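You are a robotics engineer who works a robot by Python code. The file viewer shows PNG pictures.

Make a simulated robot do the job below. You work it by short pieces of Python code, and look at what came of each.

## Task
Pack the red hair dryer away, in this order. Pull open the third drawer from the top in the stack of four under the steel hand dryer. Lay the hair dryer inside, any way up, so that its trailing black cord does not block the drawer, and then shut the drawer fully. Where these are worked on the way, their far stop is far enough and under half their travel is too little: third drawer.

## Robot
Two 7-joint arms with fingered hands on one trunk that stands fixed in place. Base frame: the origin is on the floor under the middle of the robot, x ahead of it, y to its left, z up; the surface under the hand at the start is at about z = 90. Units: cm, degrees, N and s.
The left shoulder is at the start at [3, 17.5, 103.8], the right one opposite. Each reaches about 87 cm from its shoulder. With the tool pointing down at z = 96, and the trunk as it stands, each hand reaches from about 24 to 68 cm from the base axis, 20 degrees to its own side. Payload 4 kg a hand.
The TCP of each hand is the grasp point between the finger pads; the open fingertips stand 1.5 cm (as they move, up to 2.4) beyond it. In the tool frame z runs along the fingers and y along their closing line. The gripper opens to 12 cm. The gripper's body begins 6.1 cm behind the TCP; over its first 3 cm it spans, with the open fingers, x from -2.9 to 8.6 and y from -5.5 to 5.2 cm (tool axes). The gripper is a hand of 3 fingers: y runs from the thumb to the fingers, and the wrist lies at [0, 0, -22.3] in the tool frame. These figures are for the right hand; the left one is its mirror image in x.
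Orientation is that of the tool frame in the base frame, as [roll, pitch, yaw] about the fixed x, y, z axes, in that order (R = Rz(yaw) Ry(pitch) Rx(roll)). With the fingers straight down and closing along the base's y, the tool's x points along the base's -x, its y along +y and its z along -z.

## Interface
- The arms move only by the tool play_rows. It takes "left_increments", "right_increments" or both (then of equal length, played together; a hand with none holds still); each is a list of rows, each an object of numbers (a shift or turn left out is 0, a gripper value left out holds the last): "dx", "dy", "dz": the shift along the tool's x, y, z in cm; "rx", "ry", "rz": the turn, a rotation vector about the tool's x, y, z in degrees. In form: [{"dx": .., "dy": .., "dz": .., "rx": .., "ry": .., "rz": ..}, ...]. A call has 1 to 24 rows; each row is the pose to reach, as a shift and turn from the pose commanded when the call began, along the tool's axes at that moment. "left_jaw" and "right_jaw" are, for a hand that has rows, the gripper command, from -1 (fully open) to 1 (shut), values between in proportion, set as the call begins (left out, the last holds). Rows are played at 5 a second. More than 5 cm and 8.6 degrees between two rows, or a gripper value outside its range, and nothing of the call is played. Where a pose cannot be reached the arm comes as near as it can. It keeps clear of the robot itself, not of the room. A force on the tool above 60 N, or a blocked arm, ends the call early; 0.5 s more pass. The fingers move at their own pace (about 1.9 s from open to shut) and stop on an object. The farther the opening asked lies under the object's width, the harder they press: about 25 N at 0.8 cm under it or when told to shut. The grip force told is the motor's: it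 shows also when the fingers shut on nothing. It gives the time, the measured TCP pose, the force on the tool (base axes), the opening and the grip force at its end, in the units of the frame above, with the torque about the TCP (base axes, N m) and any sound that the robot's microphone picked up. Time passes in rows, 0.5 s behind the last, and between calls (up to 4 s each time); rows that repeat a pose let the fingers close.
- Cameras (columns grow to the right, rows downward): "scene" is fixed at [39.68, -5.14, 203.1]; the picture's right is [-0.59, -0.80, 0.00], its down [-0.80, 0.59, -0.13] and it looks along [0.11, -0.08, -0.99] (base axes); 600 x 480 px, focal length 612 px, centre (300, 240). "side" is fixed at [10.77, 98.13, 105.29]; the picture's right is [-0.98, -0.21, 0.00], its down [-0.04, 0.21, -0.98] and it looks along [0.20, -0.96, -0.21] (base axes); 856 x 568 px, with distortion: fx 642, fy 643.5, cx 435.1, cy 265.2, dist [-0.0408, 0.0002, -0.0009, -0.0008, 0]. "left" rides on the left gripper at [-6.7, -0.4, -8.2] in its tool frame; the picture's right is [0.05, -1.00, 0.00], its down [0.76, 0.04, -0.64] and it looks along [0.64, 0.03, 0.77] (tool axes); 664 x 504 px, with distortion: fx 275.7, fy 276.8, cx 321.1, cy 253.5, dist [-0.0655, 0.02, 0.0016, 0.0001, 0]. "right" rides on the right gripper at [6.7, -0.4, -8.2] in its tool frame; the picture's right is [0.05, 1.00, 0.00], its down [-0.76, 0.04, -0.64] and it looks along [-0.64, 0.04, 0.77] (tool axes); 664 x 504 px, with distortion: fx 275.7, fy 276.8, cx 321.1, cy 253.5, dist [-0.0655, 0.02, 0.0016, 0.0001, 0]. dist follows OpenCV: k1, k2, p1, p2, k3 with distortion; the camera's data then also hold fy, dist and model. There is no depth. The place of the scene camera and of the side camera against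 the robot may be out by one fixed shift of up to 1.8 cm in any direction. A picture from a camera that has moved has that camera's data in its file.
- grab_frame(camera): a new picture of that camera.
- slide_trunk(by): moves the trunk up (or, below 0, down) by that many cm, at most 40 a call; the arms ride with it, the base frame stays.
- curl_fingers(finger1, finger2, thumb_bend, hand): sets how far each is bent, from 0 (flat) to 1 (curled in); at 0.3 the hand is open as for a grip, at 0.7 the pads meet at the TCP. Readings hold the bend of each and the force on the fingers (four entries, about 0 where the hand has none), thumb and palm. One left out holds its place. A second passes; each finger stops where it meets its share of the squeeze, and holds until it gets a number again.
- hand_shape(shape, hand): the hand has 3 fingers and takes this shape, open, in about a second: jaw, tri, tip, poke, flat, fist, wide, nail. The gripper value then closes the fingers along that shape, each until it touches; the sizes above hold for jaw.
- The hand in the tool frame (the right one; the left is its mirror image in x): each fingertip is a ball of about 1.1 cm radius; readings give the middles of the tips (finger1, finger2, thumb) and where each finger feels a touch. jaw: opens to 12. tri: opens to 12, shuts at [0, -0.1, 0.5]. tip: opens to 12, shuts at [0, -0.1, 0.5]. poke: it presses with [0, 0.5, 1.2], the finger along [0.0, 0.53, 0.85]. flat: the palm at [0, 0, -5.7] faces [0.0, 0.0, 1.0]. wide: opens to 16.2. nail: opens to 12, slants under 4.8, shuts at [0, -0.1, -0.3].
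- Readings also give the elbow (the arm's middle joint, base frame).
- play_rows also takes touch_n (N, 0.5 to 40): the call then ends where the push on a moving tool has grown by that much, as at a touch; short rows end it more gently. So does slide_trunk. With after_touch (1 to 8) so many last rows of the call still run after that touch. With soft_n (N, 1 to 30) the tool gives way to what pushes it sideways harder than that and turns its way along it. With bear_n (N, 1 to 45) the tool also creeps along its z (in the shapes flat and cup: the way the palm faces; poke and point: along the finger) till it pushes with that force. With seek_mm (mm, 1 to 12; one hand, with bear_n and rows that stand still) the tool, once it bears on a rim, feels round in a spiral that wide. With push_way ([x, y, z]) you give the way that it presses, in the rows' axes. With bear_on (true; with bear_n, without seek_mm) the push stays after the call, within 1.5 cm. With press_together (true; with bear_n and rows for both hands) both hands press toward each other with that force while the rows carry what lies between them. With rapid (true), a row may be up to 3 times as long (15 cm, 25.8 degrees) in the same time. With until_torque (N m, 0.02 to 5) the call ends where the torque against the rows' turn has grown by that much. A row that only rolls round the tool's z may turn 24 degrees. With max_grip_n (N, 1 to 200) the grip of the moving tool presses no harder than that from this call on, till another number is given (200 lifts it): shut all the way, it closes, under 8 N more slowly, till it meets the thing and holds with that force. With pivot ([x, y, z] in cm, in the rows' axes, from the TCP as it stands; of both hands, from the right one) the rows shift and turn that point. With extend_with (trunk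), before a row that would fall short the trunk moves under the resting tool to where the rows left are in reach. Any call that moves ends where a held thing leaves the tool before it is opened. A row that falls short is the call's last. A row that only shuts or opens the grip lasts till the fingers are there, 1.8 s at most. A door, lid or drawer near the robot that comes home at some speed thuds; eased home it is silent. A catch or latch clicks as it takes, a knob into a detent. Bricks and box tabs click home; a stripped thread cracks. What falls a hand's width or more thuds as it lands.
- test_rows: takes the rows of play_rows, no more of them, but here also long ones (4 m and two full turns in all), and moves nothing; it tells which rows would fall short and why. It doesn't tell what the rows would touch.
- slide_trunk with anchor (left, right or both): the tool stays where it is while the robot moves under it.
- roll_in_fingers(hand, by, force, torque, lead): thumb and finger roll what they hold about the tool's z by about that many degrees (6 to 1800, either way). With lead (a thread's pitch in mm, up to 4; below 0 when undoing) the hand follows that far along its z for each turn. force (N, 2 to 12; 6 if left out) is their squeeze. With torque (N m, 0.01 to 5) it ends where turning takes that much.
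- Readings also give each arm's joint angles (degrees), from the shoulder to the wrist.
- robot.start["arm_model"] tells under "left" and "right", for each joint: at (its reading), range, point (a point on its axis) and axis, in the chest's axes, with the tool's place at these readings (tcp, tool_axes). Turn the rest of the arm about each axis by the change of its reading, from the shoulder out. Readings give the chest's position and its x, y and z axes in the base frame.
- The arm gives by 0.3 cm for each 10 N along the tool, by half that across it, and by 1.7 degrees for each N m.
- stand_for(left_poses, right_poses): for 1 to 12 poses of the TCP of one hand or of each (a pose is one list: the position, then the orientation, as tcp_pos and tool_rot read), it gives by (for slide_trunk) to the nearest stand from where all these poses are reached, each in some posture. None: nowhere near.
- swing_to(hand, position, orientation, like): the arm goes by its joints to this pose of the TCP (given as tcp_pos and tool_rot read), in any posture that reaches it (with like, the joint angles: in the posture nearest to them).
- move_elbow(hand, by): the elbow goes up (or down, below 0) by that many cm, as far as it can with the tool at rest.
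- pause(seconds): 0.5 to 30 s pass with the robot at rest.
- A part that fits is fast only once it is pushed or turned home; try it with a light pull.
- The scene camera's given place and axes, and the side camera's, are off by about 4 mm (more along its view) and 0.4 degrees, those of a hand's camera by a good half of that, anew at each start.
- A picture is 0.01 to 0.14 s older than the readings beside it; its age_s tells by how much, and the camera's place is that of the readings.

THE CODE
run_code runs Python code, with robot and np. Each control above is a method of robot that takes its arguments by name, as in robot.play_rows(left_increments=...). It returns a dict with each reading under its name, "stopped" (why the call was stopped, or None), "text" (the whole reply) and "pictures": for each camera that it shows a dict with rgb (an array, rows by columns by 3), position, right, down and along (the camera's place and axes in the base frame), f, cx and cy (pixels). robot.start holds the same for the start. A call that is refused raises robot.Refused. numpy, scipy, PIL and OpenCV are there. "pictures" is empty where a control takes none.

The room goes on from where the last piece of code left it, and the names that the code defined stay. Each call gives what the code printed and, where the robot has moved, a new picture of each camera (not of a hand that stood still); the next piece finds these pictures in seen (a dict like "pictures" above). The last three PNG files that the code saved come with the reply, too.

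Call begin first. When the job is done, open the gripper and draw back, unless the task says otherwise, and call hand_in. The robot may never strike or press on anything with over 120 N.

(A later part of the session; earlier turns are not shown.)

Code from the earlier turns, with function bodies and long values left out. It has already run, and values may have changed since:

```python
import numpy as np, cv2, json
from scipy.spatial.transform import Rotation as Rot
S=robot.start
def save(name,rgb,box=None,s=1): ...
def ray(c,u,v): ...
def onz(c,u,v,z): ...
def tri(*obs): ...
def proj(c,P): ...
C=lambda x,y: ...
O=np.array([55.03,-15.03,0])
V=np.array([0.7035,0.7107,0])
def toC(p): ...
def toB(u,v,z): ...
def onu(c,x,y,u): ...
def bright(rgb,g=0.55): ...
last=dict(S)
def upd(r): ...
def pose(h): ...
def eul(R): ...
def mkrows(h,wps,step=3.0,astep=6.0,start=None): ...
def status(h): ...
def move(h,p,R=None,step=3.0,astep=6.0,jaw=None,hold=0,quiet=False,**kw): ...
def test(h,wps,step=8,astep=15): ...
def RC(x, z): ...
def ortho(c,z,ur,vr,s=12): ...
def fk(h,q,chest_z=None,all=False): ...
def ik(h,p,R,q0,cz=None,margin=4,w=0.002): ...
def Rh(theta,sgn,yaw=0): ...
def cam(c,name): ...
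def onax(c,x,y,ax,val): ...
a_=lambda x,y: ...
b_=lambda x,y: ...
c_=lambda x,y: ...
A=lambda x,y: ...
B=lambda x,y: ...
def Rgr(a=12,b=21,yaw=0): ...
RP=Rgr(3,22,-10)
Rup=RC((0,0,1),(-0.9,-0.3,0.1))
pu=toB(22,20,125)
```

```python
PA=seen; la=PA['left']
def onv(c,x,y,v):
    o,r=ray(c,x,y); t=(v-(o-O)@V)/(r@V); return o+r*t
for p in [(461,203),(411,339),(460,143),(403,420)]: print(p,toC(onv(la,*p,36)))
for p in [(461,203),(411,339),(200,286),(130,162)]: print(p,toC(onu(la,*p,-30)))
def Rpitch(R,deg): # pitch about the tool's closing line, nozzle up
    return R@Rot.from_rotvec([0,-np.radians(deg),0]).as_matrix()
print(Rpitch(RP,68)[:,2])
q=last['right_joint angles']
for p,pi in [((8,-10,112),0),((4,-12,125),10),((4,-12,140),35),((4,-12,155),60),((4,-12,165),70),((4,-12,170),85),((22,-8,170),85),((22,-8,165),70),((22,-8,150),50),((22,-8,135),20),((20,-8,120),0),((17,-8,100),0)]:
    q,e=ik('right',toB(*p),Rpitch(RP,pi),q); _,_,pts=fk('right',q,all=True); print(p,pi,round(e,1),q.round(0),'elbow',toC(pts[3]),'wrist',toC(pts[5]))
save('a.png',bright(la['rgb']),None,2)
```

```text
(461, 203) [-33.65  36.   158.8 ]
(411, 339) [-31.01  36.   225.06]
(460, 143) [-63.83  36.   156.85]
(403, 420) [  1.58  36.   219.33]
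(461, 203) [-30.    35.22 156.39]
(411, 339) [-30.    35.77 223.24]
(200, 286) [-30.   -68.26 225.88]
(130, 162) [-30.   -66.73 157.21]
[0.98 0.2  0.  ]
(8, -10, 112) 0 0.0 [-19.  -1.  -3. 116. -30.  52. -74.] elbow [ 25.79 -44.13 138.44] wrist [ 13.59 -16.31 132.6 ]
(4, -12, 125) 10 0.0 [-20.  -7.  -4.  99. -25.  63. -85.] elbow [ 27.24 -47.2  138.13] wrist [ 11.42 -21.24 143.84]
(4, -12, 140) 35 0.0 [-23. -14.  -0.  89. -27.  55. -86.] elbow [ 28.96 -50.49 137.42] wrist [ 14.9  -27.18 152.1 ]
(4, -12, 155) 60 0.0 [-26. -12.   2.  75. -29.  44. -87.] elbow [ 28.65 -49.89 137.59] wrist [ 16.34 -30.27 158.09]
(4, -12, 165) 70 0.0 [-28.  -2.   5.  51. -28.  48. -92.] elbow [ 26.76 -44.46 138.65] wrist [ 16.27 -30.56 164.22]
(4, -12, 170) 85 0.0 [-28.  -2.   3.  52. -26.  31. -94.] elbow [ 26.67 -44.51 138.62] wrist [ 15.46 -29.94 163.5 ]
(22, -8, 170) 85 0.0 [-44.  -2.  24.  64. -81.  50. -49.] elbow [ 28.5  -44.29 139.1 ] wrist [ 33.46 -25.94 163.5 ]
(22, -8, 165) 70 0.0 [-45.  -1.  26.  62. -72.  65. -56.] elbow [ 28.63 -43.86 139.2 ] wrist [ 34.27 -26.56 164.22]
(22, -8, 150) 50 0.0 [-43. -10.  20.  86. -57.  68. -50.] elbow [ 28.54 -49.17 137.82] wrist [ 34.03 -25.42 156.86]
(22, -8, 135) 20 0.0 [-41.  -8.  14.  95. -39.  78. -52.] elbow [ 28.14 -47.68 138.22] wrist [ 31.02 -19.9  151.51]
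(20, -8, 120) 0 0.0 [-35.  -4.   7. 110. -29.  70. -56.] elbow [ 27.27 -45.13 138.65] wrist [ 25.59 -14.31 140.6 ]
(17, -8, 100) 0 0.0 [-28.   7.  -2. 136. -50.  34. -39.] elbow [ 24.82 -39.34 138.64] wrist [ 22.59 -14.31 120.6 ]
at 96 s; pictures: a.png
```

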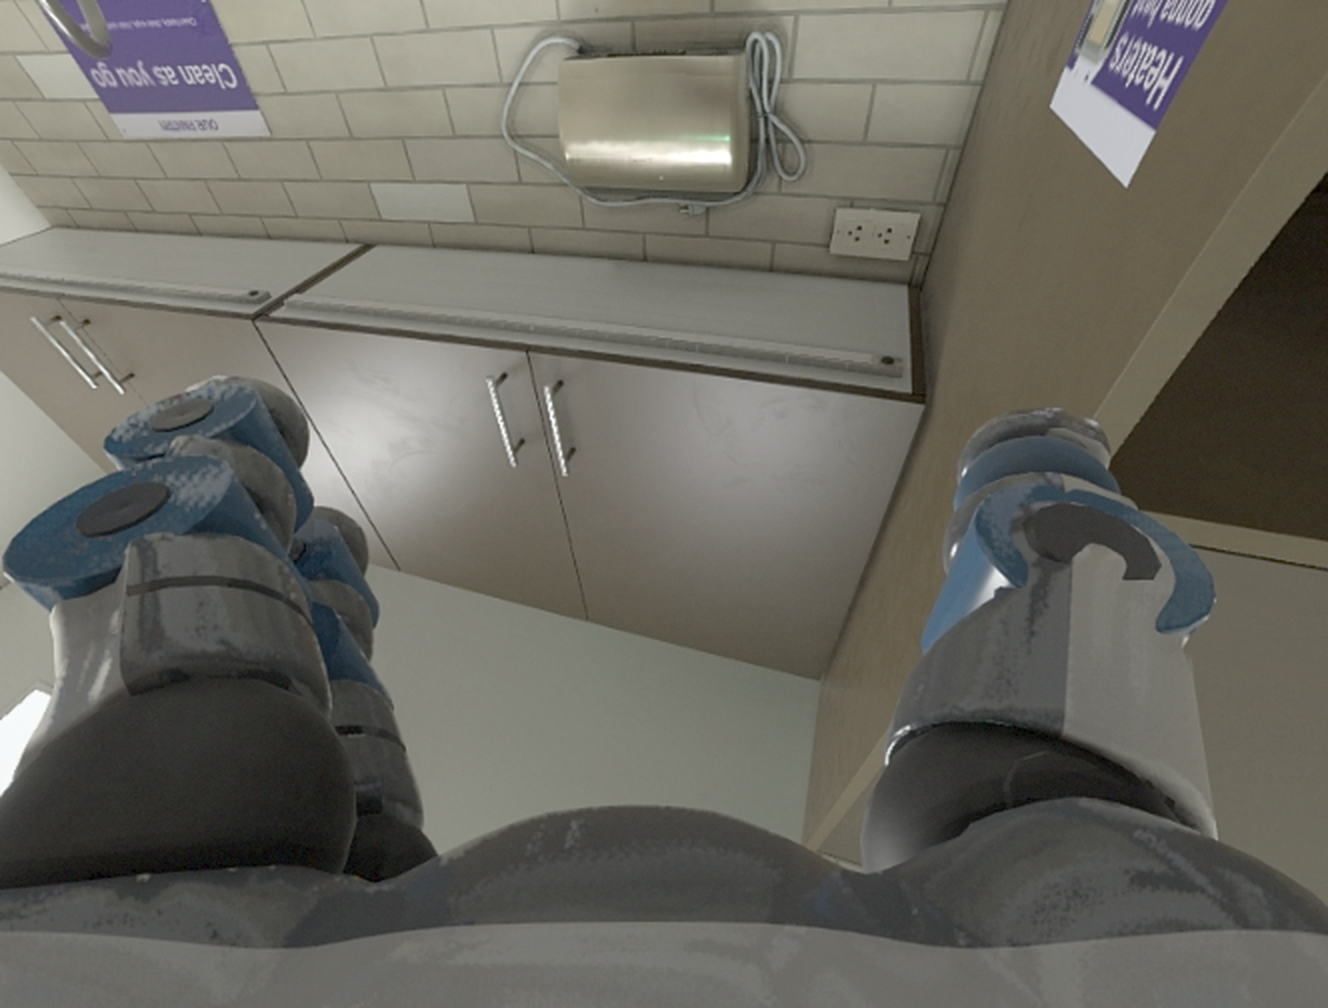

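```python
Rl=RC((-0.55,-0.83,0),(-0.2,-0.3,-0.93))
test('left',[(toB(28,27,88),Rl)],step=4,astep=12)
r=move('left',toB(28,27,88),Rl,step=2.5,astep=6)
wps=[(toB(8,-10,112),RP),(toB(3,-12,125),Rpitch(RP,10)),(toB(3,-12,140),Rpitch(RP,35)),(toB(3,-12,155),Rpitch(RP,60))]
test('right',wps,step=5,astep=12)
for p,R in wps:
    r=move('right',p,R,step=1.2,astep=2.5)
    if r['stopped']: break
```

```text
10 every row is in reach
left fingertips at the last pose, as now bent (base frame): [[47.3, 26.4, 87.2], [46.8, 23.6, 88.2], [61.1, 22.4, 87.8]]
left C [28.01 26.92 88.31] rot [-179.8, -21.2, -101.4] F(uvz) [0.7  0.57 0.5 ] M [-0.01, 0.03, -0.02] w 11.87 g 0.0 elbowC [ 39.13   6.85 123.61] q [-16.4, 58.0, -55.1, 77.6, -133.9, -72.2, -52.5] stop None
13 every row is in reach
right fingertips at the last pose, as now bent (base frame): [[43.6, -17.5, 153.3], [43.9, -17.4, 156.2], [45.3, -25.6, 155.2]]
right C [  8.1  -10.41 111.93] rot [-176.4, 22.1, -167.0] F(uvz) [-0.07  0.64 -4.  ] M [0.11, -0.01, -0.03] w 5.98 g 25.1 elbowC [ 26.06 -44.48 138.37] q [-15.8, -2.1, 0.9, 116.4, -29.8, 52.0, -73.9] stop None
right C [  2.78 -11.76 125.18] rot [-176.2, 32.3, -166.2] F(uvz) [-0.71  0.28 -3.7 ] M [0.16, -0.01, 0.0] w 5.98 g 24.9 elbowC [ 26.89 -46.4  138.08] q [-15.3, -6.1, -0.8, 96.6, -23.8, 62.3, -88.0] stop None
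right C [  2.94 -11.84 140.01] rot [-174.1, 56.5, -163.2] F(uvz) [ 0.43 -0.7  -3.3 ] M [0.18, 0.04, -0.07] w 5.96 g 24.8 elbowC [ 28.92 -49.85 137.7 ] q [-18.3, -12.4, 2.3, 86.5, -24.0, 55.3, -89.1] stop None
right C [  3.14 -12.04 154.91] rot [-159.9, 81.5, -148.1] F(uvz) [ 0.35 -0.21 -5.1 ] M [0.22, 0.05, 0.01] w 5.96 g 24.9 elbowC [ 28.92 -49.51 137.74] q [-21.0, -12.1, 3.8, 74.0, -24.0, 42.9, -90.7] stop None
at 113 s; pictures: scene, right, left, side
```

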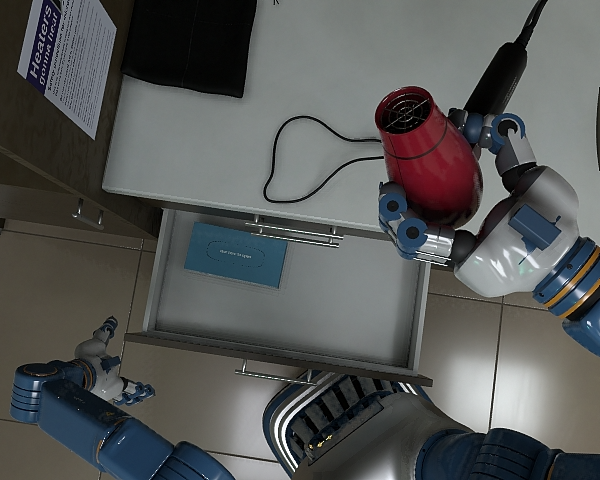

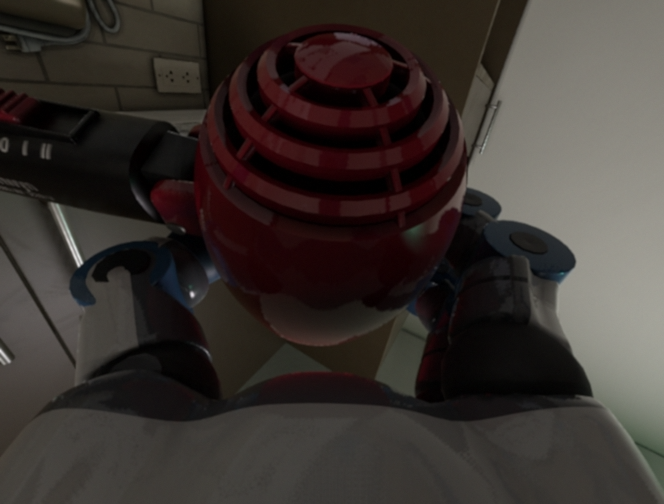

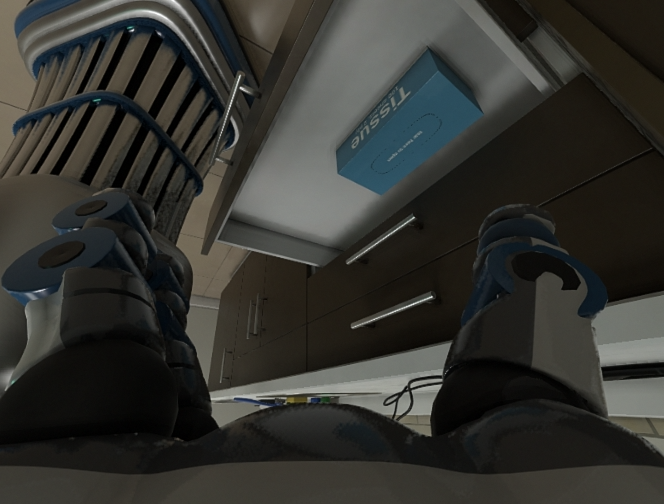

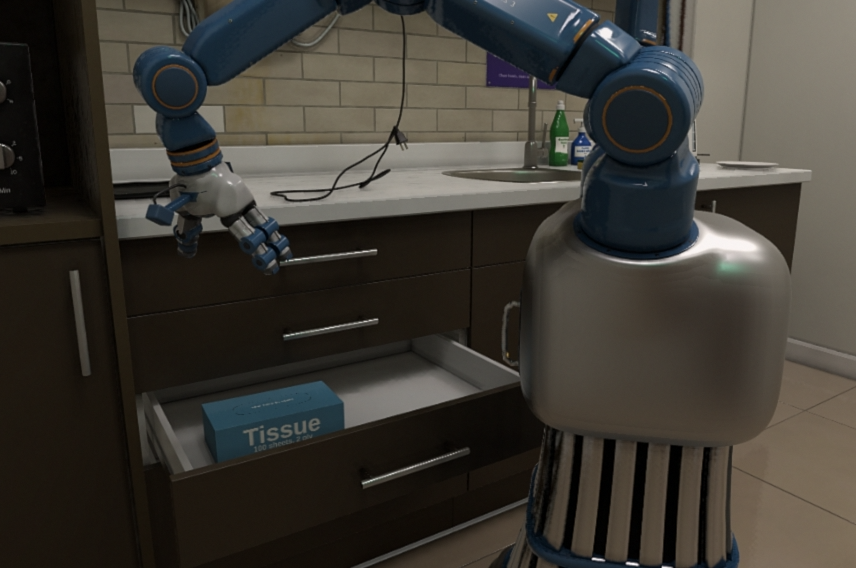

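```python
def snap(name='side',box=None,s=1,fn=None):
    g=robot.grab_frame(camera=name)['pictures'][name]
    if fn: save(fn,bright(g['rgb']),box,s)
    return g
r=upd(robot.slide_trunk(by=14)); status('right')
snap('side',(230,0,530,260),3.5,'a.png')
r=upd(robot.slide_trunk(by=14)); status('right')
snap('side',(230,0,530,260),3.5,'b.png');
```

```text
right C [  3.11 -11.97 168.77] rot [-160.5, 81.4, -148.6] F(uvz) [-0.36  0.35 -4.2 ] M [0.23, 0.05, 0.05] w 5.96 g 25.5 elbowC [ 28.9  -49.63 151.78] q [-22.3, -12.2, 2.8, 74.3, -24.8, 42.8, -90.2] stop None
right C [  3.06 -11.88 182.69] rot [-158.2, 81.3, -146.9] F(uvz) [-0.42 -0.43 -3.5 ] M [0.19, 0.05, 0.0] w 5.96 g 24.8 elbowC [ 28.52 -49.57 165.67] q [-21.8, -12.3, 3.5, 74.6, -25.7, 42.7, -89.6] stop None
at 118 s; pictures: scene, right, left, side, a.png, b.png
```

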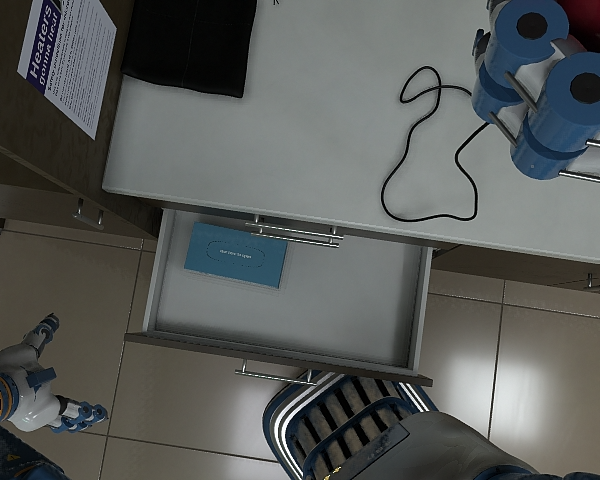

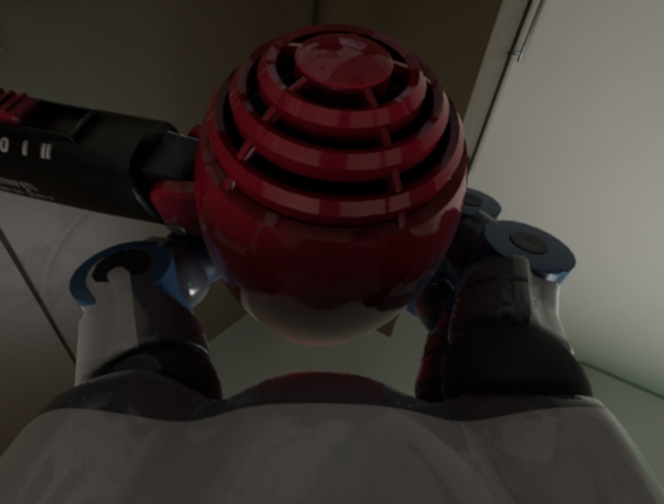

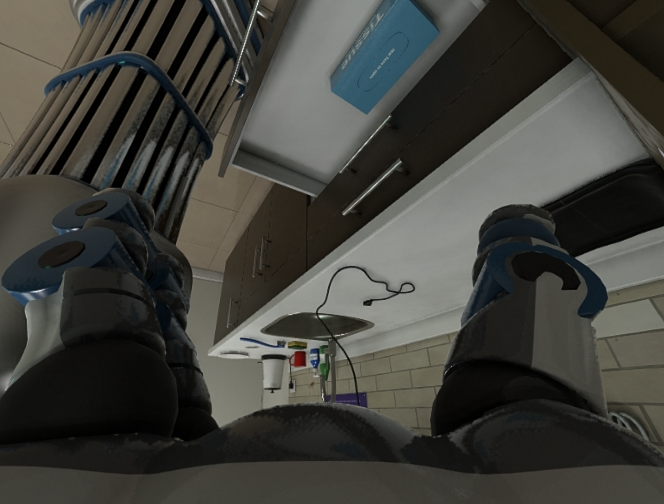

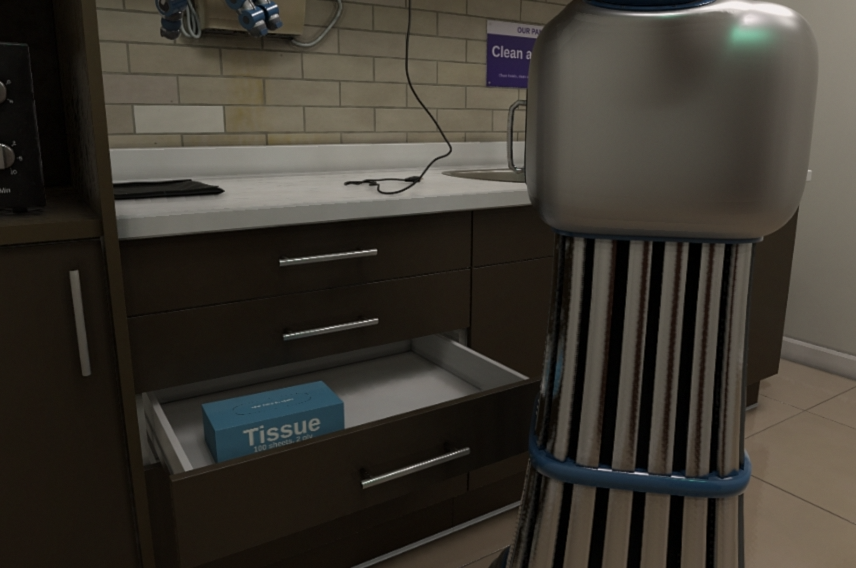

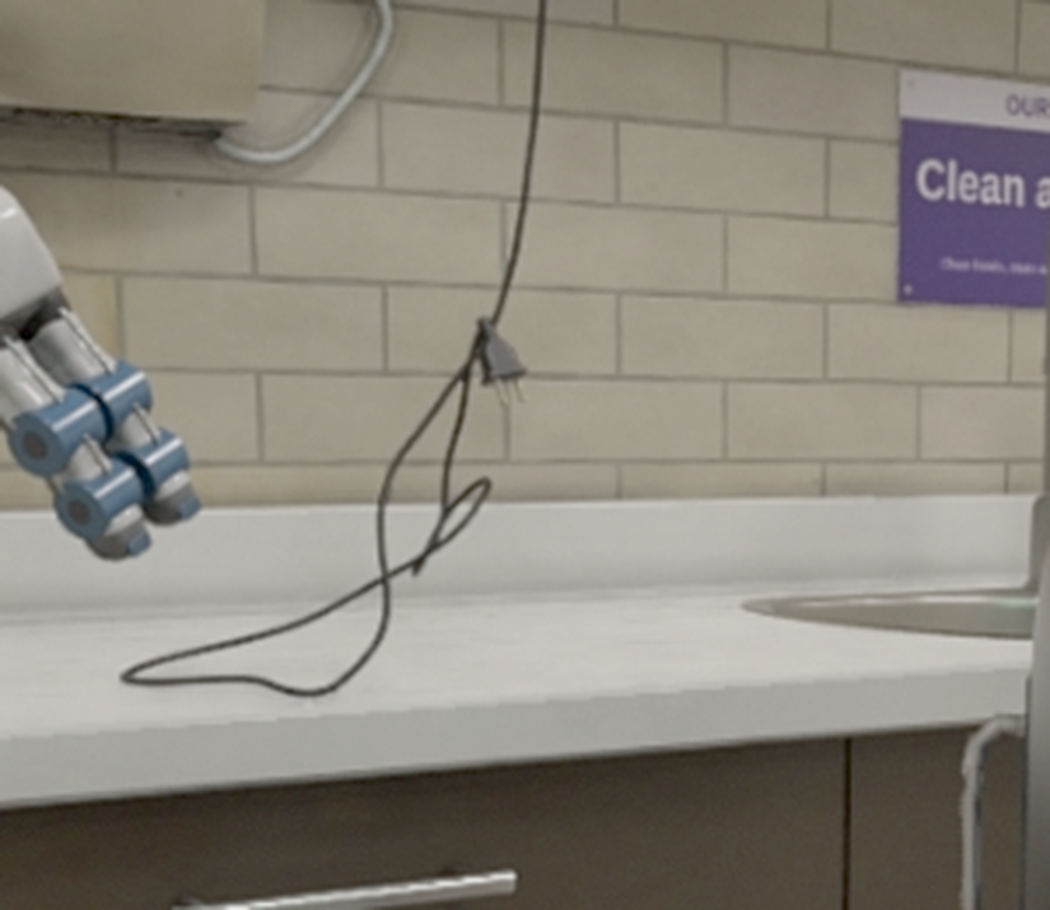

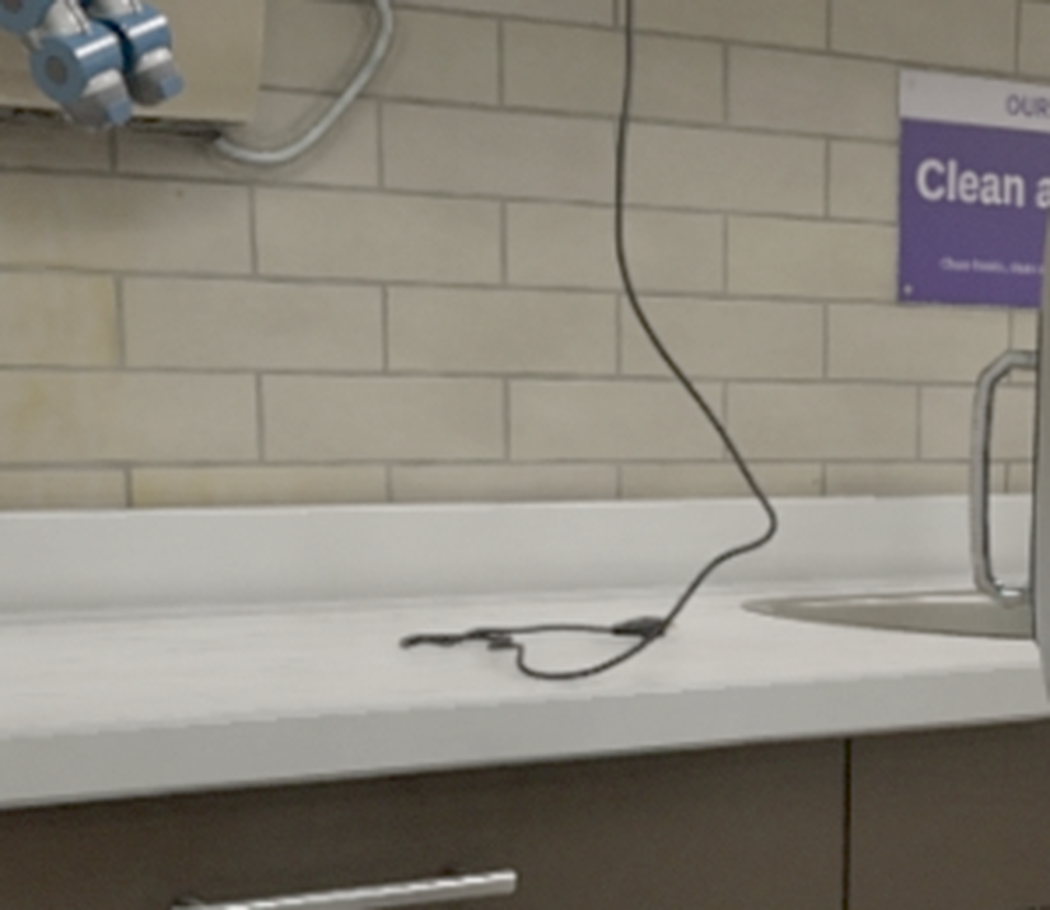

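```python
print(last['trunk travel left (down, up)'])
r=upd(robot.slide_trunk(by=12)); status('right'); print(last['chest position'])
test('right',[(toB(3,-10,211),Rpitch(RP,85)),(toB(22,-8,211),Rpitch(RP,85))],step=4,astep=10)
r=move('right',toB(3,-10,211),Rpitch(RP,85),step=0.9,astep=2,hold=3)
```

```text
[-41.0, 13.0]
right C [  3.04 -12.03 194.73] rot [-158.0, 81.4, -146.7] F(uvz) [ 0.   -0.42 -3.4 ] M [0.2, 0.04, -0.02] w 5.96 g 24.9 elbowC [ 29.05 -49.49 177.5 ] q [-21.5, -12.2, 3.7, 74.4, -25.5, 42.8, -89.8] stop None
[0.15, 0.14, 146.81]
10 every row is in reach
right fingertips at the last pose, as now bent (base frame): [[33.6, -1.0, 209.6], [32.7, -1.2, 212.5], [34.7, -9.2, 211.5]]
right C [  3.34  -9.78 211.1 ] rot [-10.8, 72.7, 1.6] F(uvz) [-0.57  0.42 -3.7 ] M [0.13, 0.03, 0.0] w 5.96 g 24.8 elbowC [ 25.54 -40.88 178.93] q [-25.2, 3.8, 7.3, 42.8, -25.9, 34.0, -94.9] stop None
at 128 s; pictures: scene, right, left, side
```

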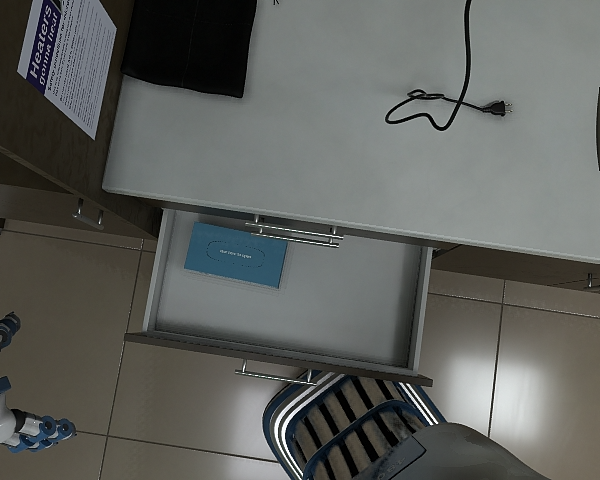

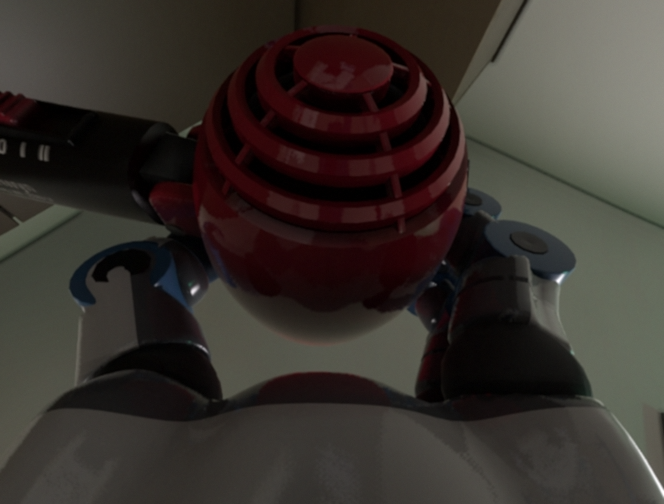

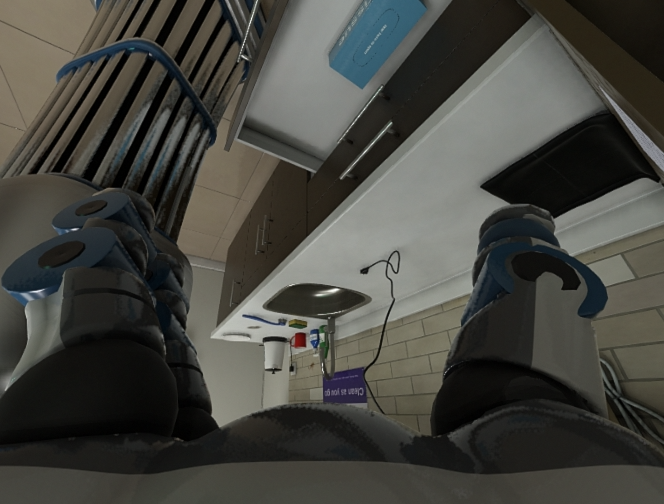

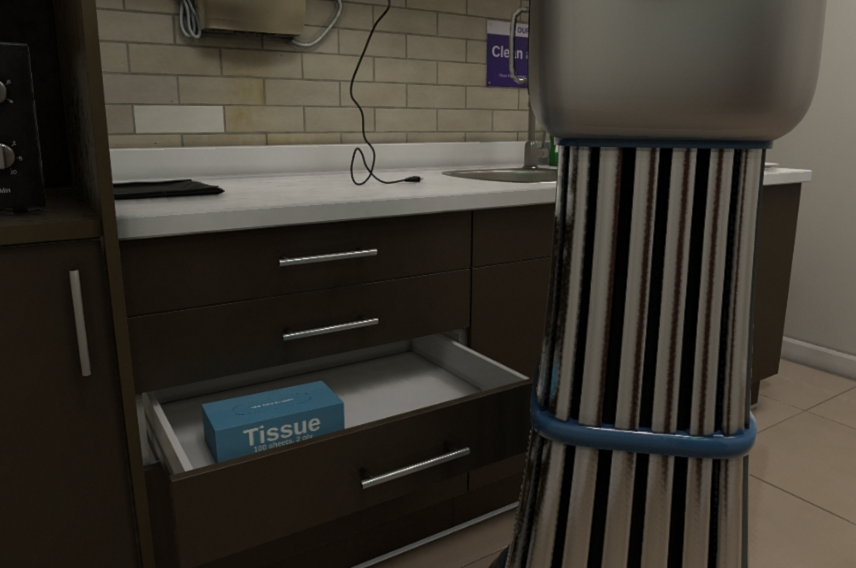

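```python
RH=Rpitch(RP,90)
test('right',[(toB(18,-4,213),RH),(toB(32,-2,213),RH)],step=4,astep=10)
r=move('right',toB(18,-4,213),RH,step=0.8,astep=2,hold=3,touch_n=8)
```

```text
8 every row is in reach
right fingertips at the last pose, as now bent (base frame): [[30.9, 9.8, 211.6], [29.8, 9.7, 214.3], [31.9, 1.7, 213.4]]
right C [ 17.81  -4.3  213.05] rot [-8.7, 67.9, 3.5] F(uvz) [-0.21 -0.35 -4.8 ] M [0.17, 0.07, 0.0] w 5.96 g 25.0 elbowC [ 28.31 -39.12 179.5 ] q [-47.0, 6.4, 15.0, 51.9, -79.3, 40.5, -54.2] stop None
at 136 s; pictures: scene, right, side
```

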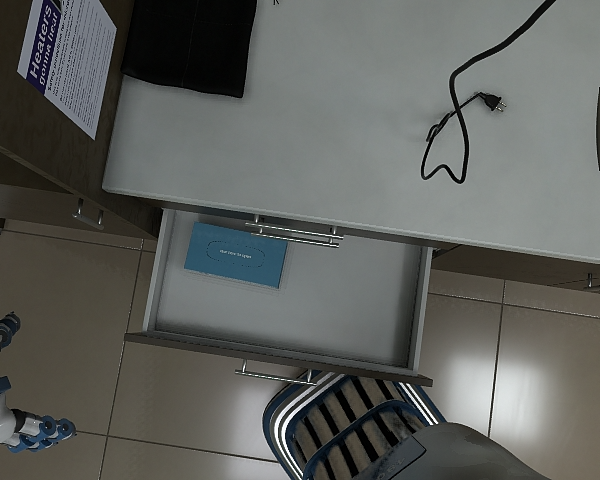

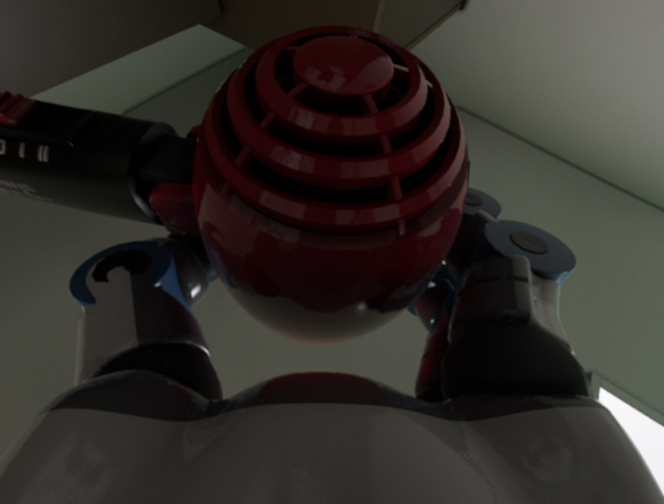

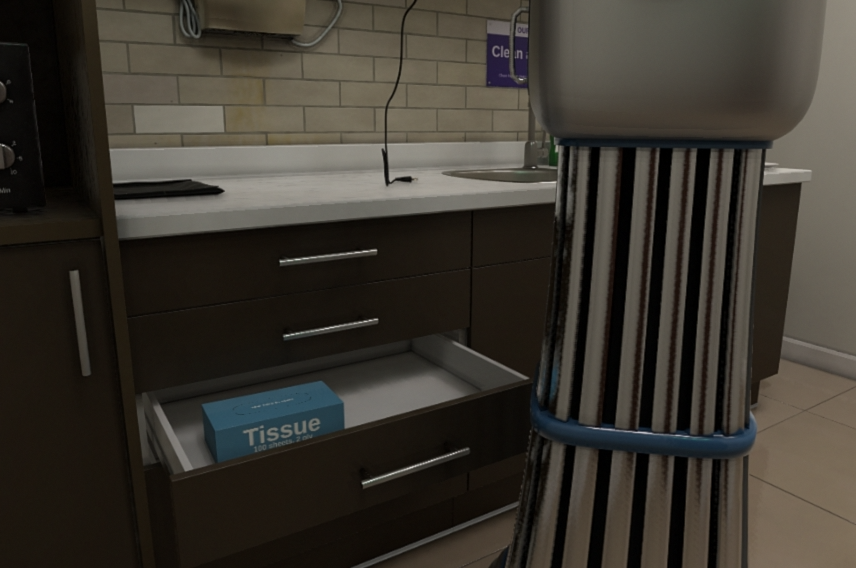

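```python
RH=Rpitch(RP,96)
test('right',[(toB(32,2,215),RH),(toB(42,5,214),RH)],step=4,astep=10)
r=move('right',toB(32,2,215),RH,step=0.75,astep=2,hold=2,touch_n=8)
```

```text
7 right hand would fall short: row 6, 7 (row 6: the arm would meet the robot's body; short by 3.5 cm and 0.0 degrees; no clear posture reaches the last pose from here; it does with the tool turned by [-6.0, -22.0, 20.0] degrees about the base axes; with extend_with the robot looks for a place from which the rows are in reach)
right fingertips at the last pose, as now bent (base frame): [[28.9, 22.2, 212.6], [27.5, 22.0, 215.3], [29.8, 14.1, 214.3]]
right C [ 32.04   1.98 214.97] rot [-6.6, 61.9, 5.9] F(uvz) [ 0.29 -0.56 -3.8 ] M [0.17, 0.09, -0.01] w 5.96 g 24.9 elbowC [ 34.88 -30.98 179.27] q [-66.6, 24.1, 16.5, 38.0, -103.1, 50.3, -44.5] stop None
at 143 s; pictures: scene, right, side
```

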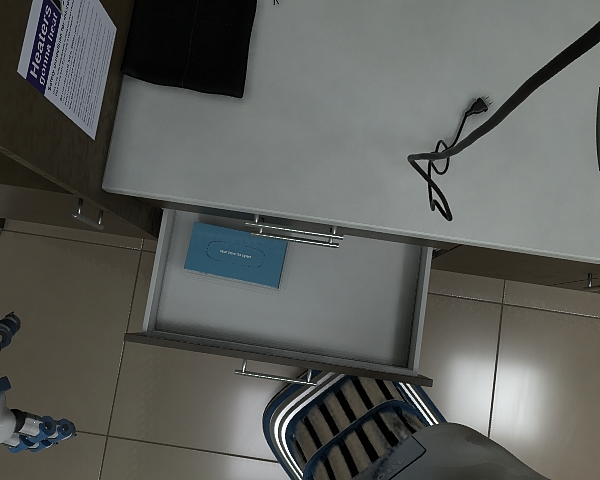

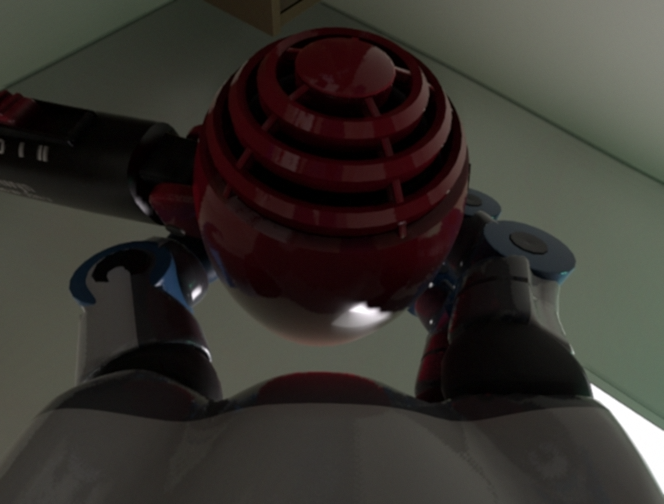

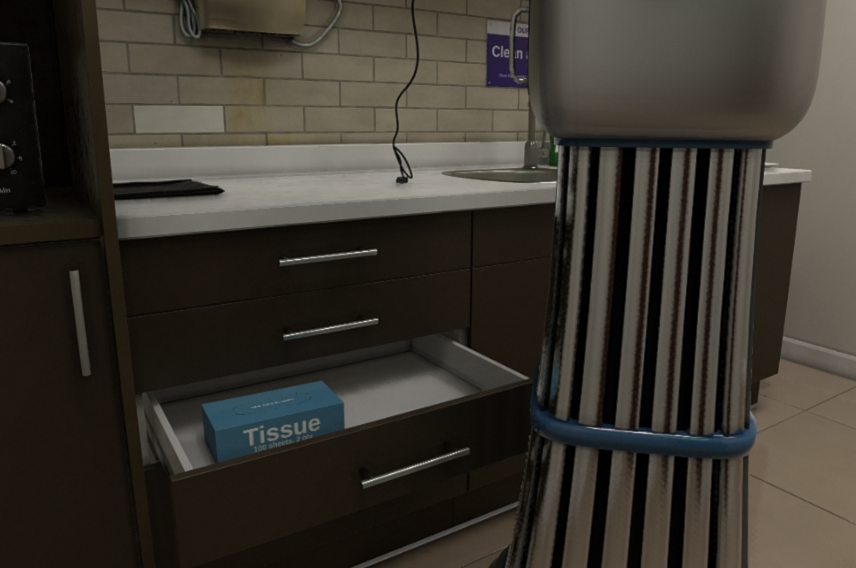

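```python
PB=seen
save('a.png',bright(PB['right']['rgb'],0.5),None,1.8)
# look up with the left camera from two heights
print(pose('left')); status('left')
Rup=RC((0,0,1),(-0.9,-0.3,0.1))
Rup2=RC((0.5,0,1),(-0.8,-0.35,0.5))
r=move('left',toB(24,22,165),Rup2,step=2.5,astep=6)
```

```text
(array([ 54.  ,  23.68, 128.17]), array([[-0.18, -0.98, -0.07],
       [-0.91,  0.19, -0.36],
       [ 0.36, -0.  , -0.93]]))
left C [ 27.96  26.79 128.17] rot [-179.8, -21.2, -101.3] F(uvz) [-0.63 -0.5  -0.2 ] M [0.01, 0.02, -0.01] w 11.87 g 0.0 elbowC [ 38.95   6.89 163.35] q [-17.0, 58.7, -56.4, 77.7, -132.6, -72.7, -53.2] stop None
left C [ 24.01  21.97 165.03] rot [-17.9, -59.0, 132.5] F(uvz) [-0.14 -0.14 -0.3 ] M [-0.03, 0.06, 0.0] w 11.87 g 0.1 elbowC [ 53.71   7.54 171.88] q [-0.9, 28.9, -25.5, 98.7, -72.6, -104.8, -50.8] stop None
at 148 s; pictures: scene, left, side, a.png
```

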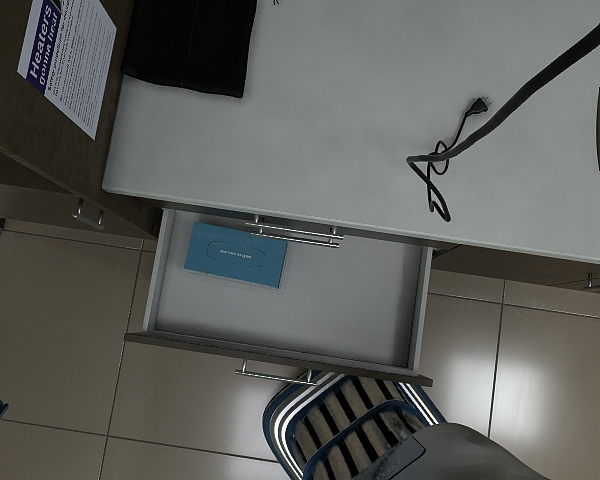

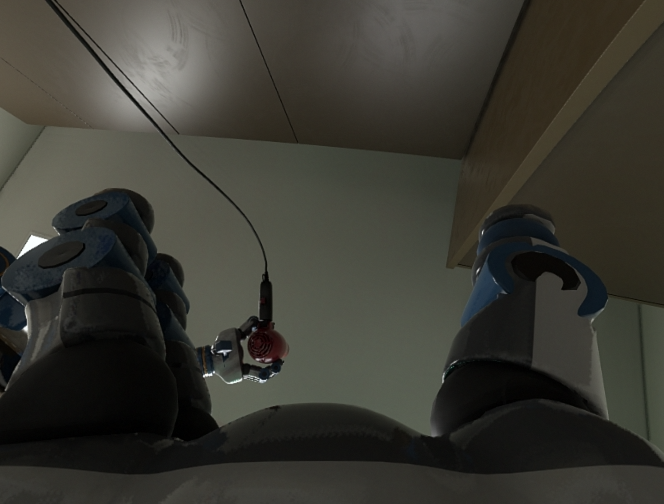

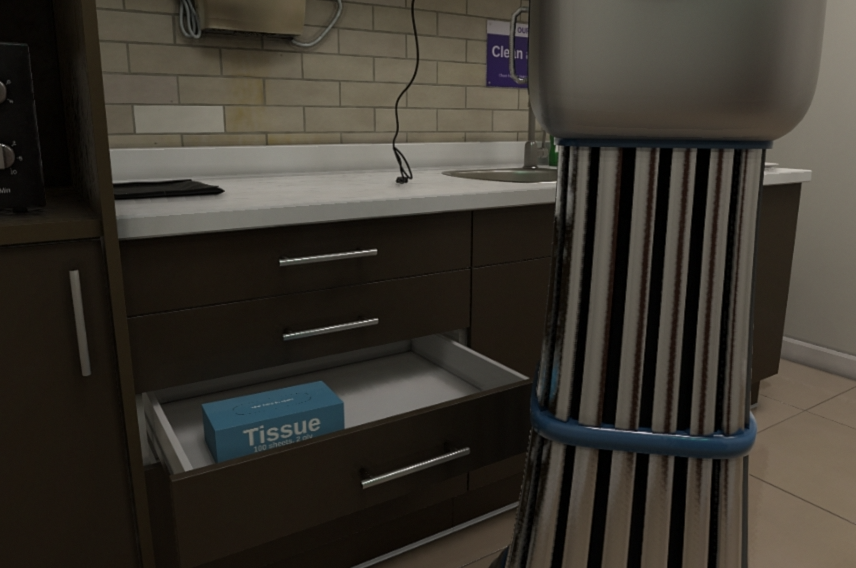

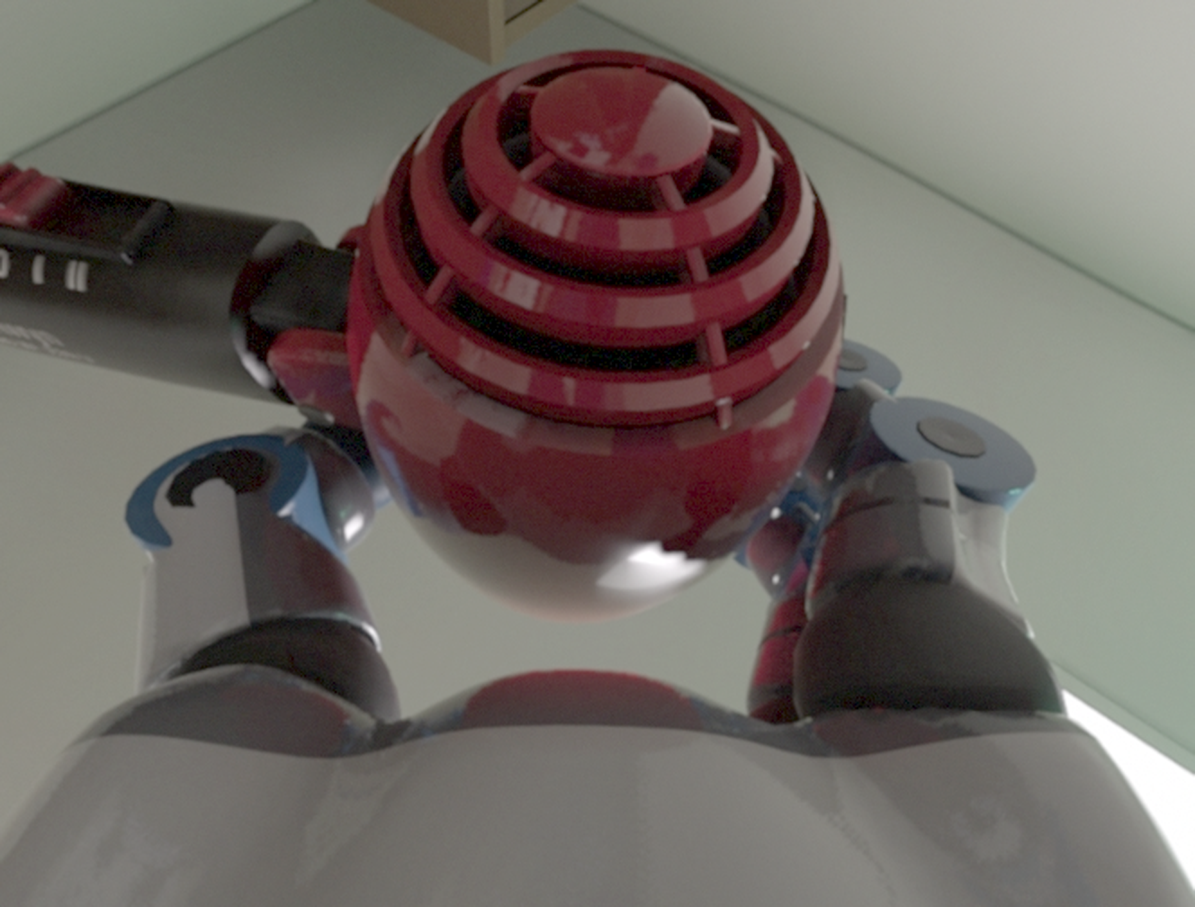

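```python
rb=PB['right']
for p in [(0,168),(160,82),(320,0)]: print(toC(onu(rb,p[0]/1.8,p[1]/1.8,-64)))
def Rroll(R,deg): return R@Rot.from_rotvec([0,0,np.radians(deg)]).as_matrix()
for d in (45,-45):
    R=Rroll(RH,d); print(d,'handle dir',toC(O-R[:,1]))
q=last['right_joint angles']
for p,pi,ro in [((10,-8,216),100,-40),((5,-12,218),105,-65),((5,-12,222),115,-65),((24,-5,222),115,-65)]:
    R=Rroll(Rpitch(RP,pi),ro)
    q,e=ik('right',toB(*p),R,q); _,_,pts=fk('right',q,all=True); print(p,pi,round(e,1),q.round(0),'elbow',toC(pts[3]),'wrist',toC(pts[5]),'handle tip',toC(toB(*p)+R@np.array([2.8,-17.5,1.5])))
```

```text
[-64.     5.45 259.71]
[-64.    30.94 259.32]
[-64.    64.14 259.5 ]
45 handle dir [-0.8  -0.13 -0.58]
-45 handle dir [-0.38 -0.65  0.66]
(10, -8, 216) 100 0.0 [ -36.    4.    7.   50.  -61.   19. -105.] elbow [ 26.65 -40.84 179.1 ] wrist [ 19.89 -24.09 204.21] handle tip [ -0.28 -19.09 225.36]
(5, -12, 218) 105 0.0 [ -11.    6.   25.   41.  -26.   15. -163.] elbow [ 24.69 -40.17 178.56] wrist [ 14.2  -27.23 204.62] handle tip [  1.55 -23.45 231.16]
(5, -12, 222) 115 0.1 [ -11.   23.   69.   18.  -66.   19. -168.] elbow [ 22.66 -32.53 177.3 ] wrist [ 12.68 -25.15 205.63] handle tip [  2.63 -25.23 233.65]
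(24, -5, 222) 115 0.0 [ -29.   21.   63.   42. -131.   35. -105.] elbow [ 26.89 -32.38 178.69] wrist [ 31.62 -18.16 205.75] handle tip [ 21.63 -18.23 233.65]
at 148 s; pictures: none, as the robot has not moved
```

```python
r=move('left',toB(28,27,128),Rl,step=2.5,astep=6)
RT=Rroll(Rpitch(RP,122),-40)
q=last['right_joint angles']
for p in [(10,-8,214),(5,-11,224),(15,-6,225),(26,-2,225)]:
    q,e=ik('right',toB(*p),RT,q); _,_,pts=fk('right',q,all=True); print(p,round(e,1),q.round(0),'elbow',toC(pts[3]),'wrist',toC(pts[5]),'handle tip',toC(toB(*p)+RT@np.array([2.8,-17.5,1.5])))
test('right',[(toB(8,-8,214),RH),(toB(6,-10,224),RT),(toB(26,-2,225),RT)],step=4,astep=10)
r=move('right',toB(8,-8,214),RH,step=1.1,astep=2,touch_n=8)
```

```text
left C [ 27.87  26.98 128.34] rot [-179.9, -21.3, -101.2] F(uvz) [-0.21  0.21  0.6 ] M [-0.01, 0.01, -0.03] w 11.87 g 0.1 elbowC [ 39.84   7.51 163.56] q [-16.0, 58.1, -54.5, 76.9, -134.3, -72.4, -51.9] stop None
(10, -8, 214) 0.3 [  18.   47.  130.   72. -160.   36.  -86.] elbow [ 10.35 -31.29 168.12] wrist [ 16.3  -19.69 196.17] handle tip [  1.24 -21.59 221.41]
(5, -11, 224) 1.3 [ -17.   32.  118.   13. -108.   17. -155.] elbow [ 23.06 -30.18 176.98] wrist [ 11.9  -22.6  204.81] handle tip [ -3.76 -24.59 231.41]
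(15, -6, 225) 0.7 [ -35.   32.   87.   13. -127.   16. -119.] elbow [ 28.12 -27.6  177.77] wrist [ 21.51 -17.63 206.29] handle tip [  6.24 -19.59 232.41]
(26, -2, 225) 0.7 [ -51.   36.   73.   13. -151.   22.  -94.] elbow [ 33.73 -25.56 177.77] wrist [ 32.33 -13.69 206.3 ] handle tip [ 17.24 -15.59 232.41]
18 right hand would fall short: row 12, 13, 14, 15, 16, 17, 18 (row 12: the arm is stretched; short by 2.0 cm and 9.0 degrees; no clear posture reaches the last pose from here; with extend_with the robot looks for a place from which the rows are in reach)
right fingertips at the last pose, as now bent (base frame): [[38.0, 4.5, 223.0], [35.7, 6.1, 224.3], [33.8, -1.5, 227.0]]
right C [  7.87  -7.9  214.1 ] rot [-6.9, 61.6, 5.7] F(uvz) [ 0.28 -0.14 -4.3 ] M [0.14, 0.08, -0.01] w 5.96 g 24.4 elbowC [ 26.45 -41.68 179.06] q [-32.1, 2.5, 7.4, 51.5, -50.7, 20.4, -72.7] stop None
at 162 s; pictures: scene, right, left, side
```

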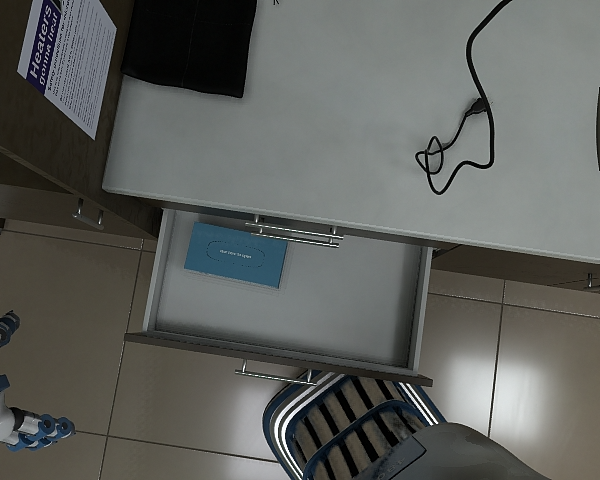

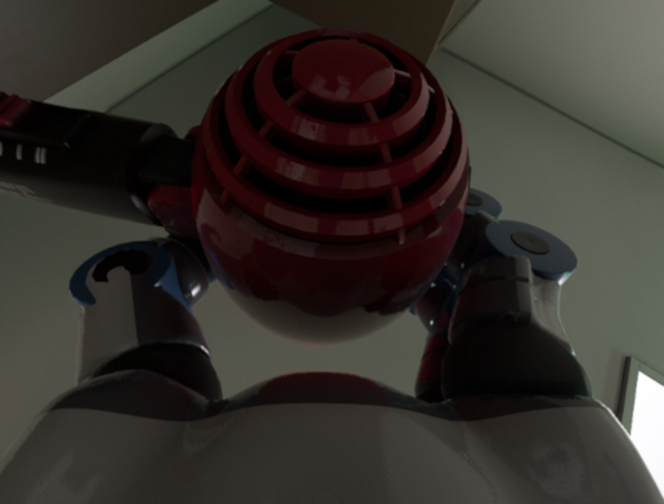

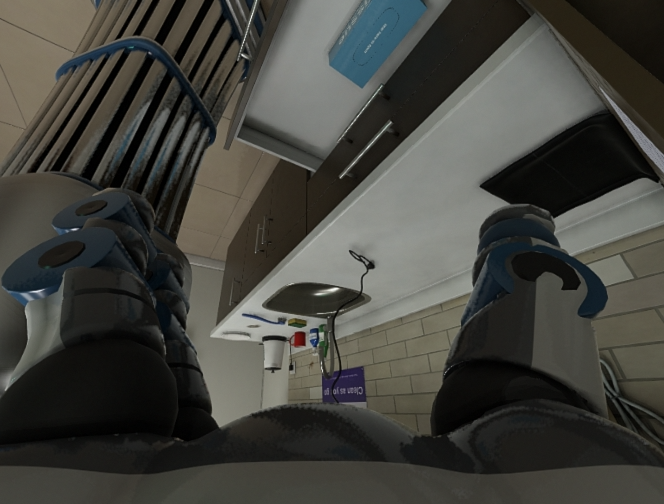

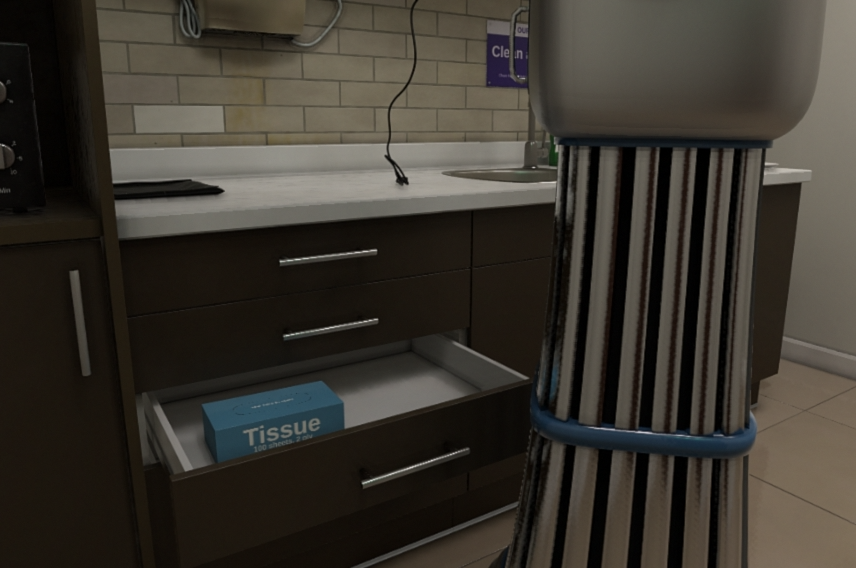

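```python
for pi,ro,z in [(104,-55,220),(100,-60,219),(108,-50,221),(96,-65,218)]:
    RT=Rroll(Rpitch(RP,pi),ro)
    print(pi,ro,z,'tip',toC(toB(8,-8,z)+RT@np.array([2.8,-17.5,1.5])),'dir',toC(O-RT[:,1]))
    test('right',[(toB(8,-8,z),RT),(toB(27,1,z),RT)],step=3,astep=8)
```

```text
104 -55 220 tip [  1.73 -19.68 231.86] dir [-0.18 -0.7   0.69]
15 right hand would fall short: row 15 (row 15: the arm is stretched; short by 1.8 cm and 0.0 degrees; no clear posture reaches the last pose from here; with extend_with the robot looks for a place from which the rows are in reach)
right fingertips at the last pose, as now bent (base frame): [[39.0, 6.1, 216.7], [37.5, 8.5, 218.0], [35.2, 2.2, 223.0]]
100 -60 219 tip [  2.62 -18.8  232.07] dir [-0.13 -0.64  0.76]
16 right hand would fall short: row 16 (row 16: the arm is stretched; short by 1.8 cm and 0.0 degrees; no clear posture reaches the last pose from here; with extend_with the robot looks for a place from which the rows are in reach)
right fingertips at the last pose, as now bent (base frame): [[38.9, 5.7, 215.5], [37.6, 8.3, 216.7], [35.2, 2.6, 222.3]]
108 -50 221 tip [  0.81 -20.35 231.59] dir [-0.23 -0.75  0.62]
15 right hand would fall short: row 15 (row 15: the arm is stretched; short by 1.7 cm and 0.0 degrees; no clear posture reaches the last pose from here; with extend_with the robot looks for a place from which the rows are in reach)
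right fingertips at the last pose, as now bent (base frame): [[39.1, 6.5, 218.0], [37.4, 8.7, 219.4], [35.2, 1.9, 223.7]]
96 -65 218 tip [  3.46 -17.7  232.2 ] dir [-0.08 -0.56  0.82]
17 right hand would fall short: row 16, 17 (row 16: the arm is stretched; short by 0.9 cm and 0.0 degrees; no clear posture reaches the last pose from here; it does with the tool turned by [1.0, -28.0, 11.0] degrees about the base axes; with extend_with the robot looks for a place from which the rows are in reach)
right fingertips at the last pose, as now bent (base frame): [[38.8, 5.3, 214.3], [37.6, 8.0, 215.3], [35.3, 2.9, 221.5]]
at 163 s; pictures: scene, side
```

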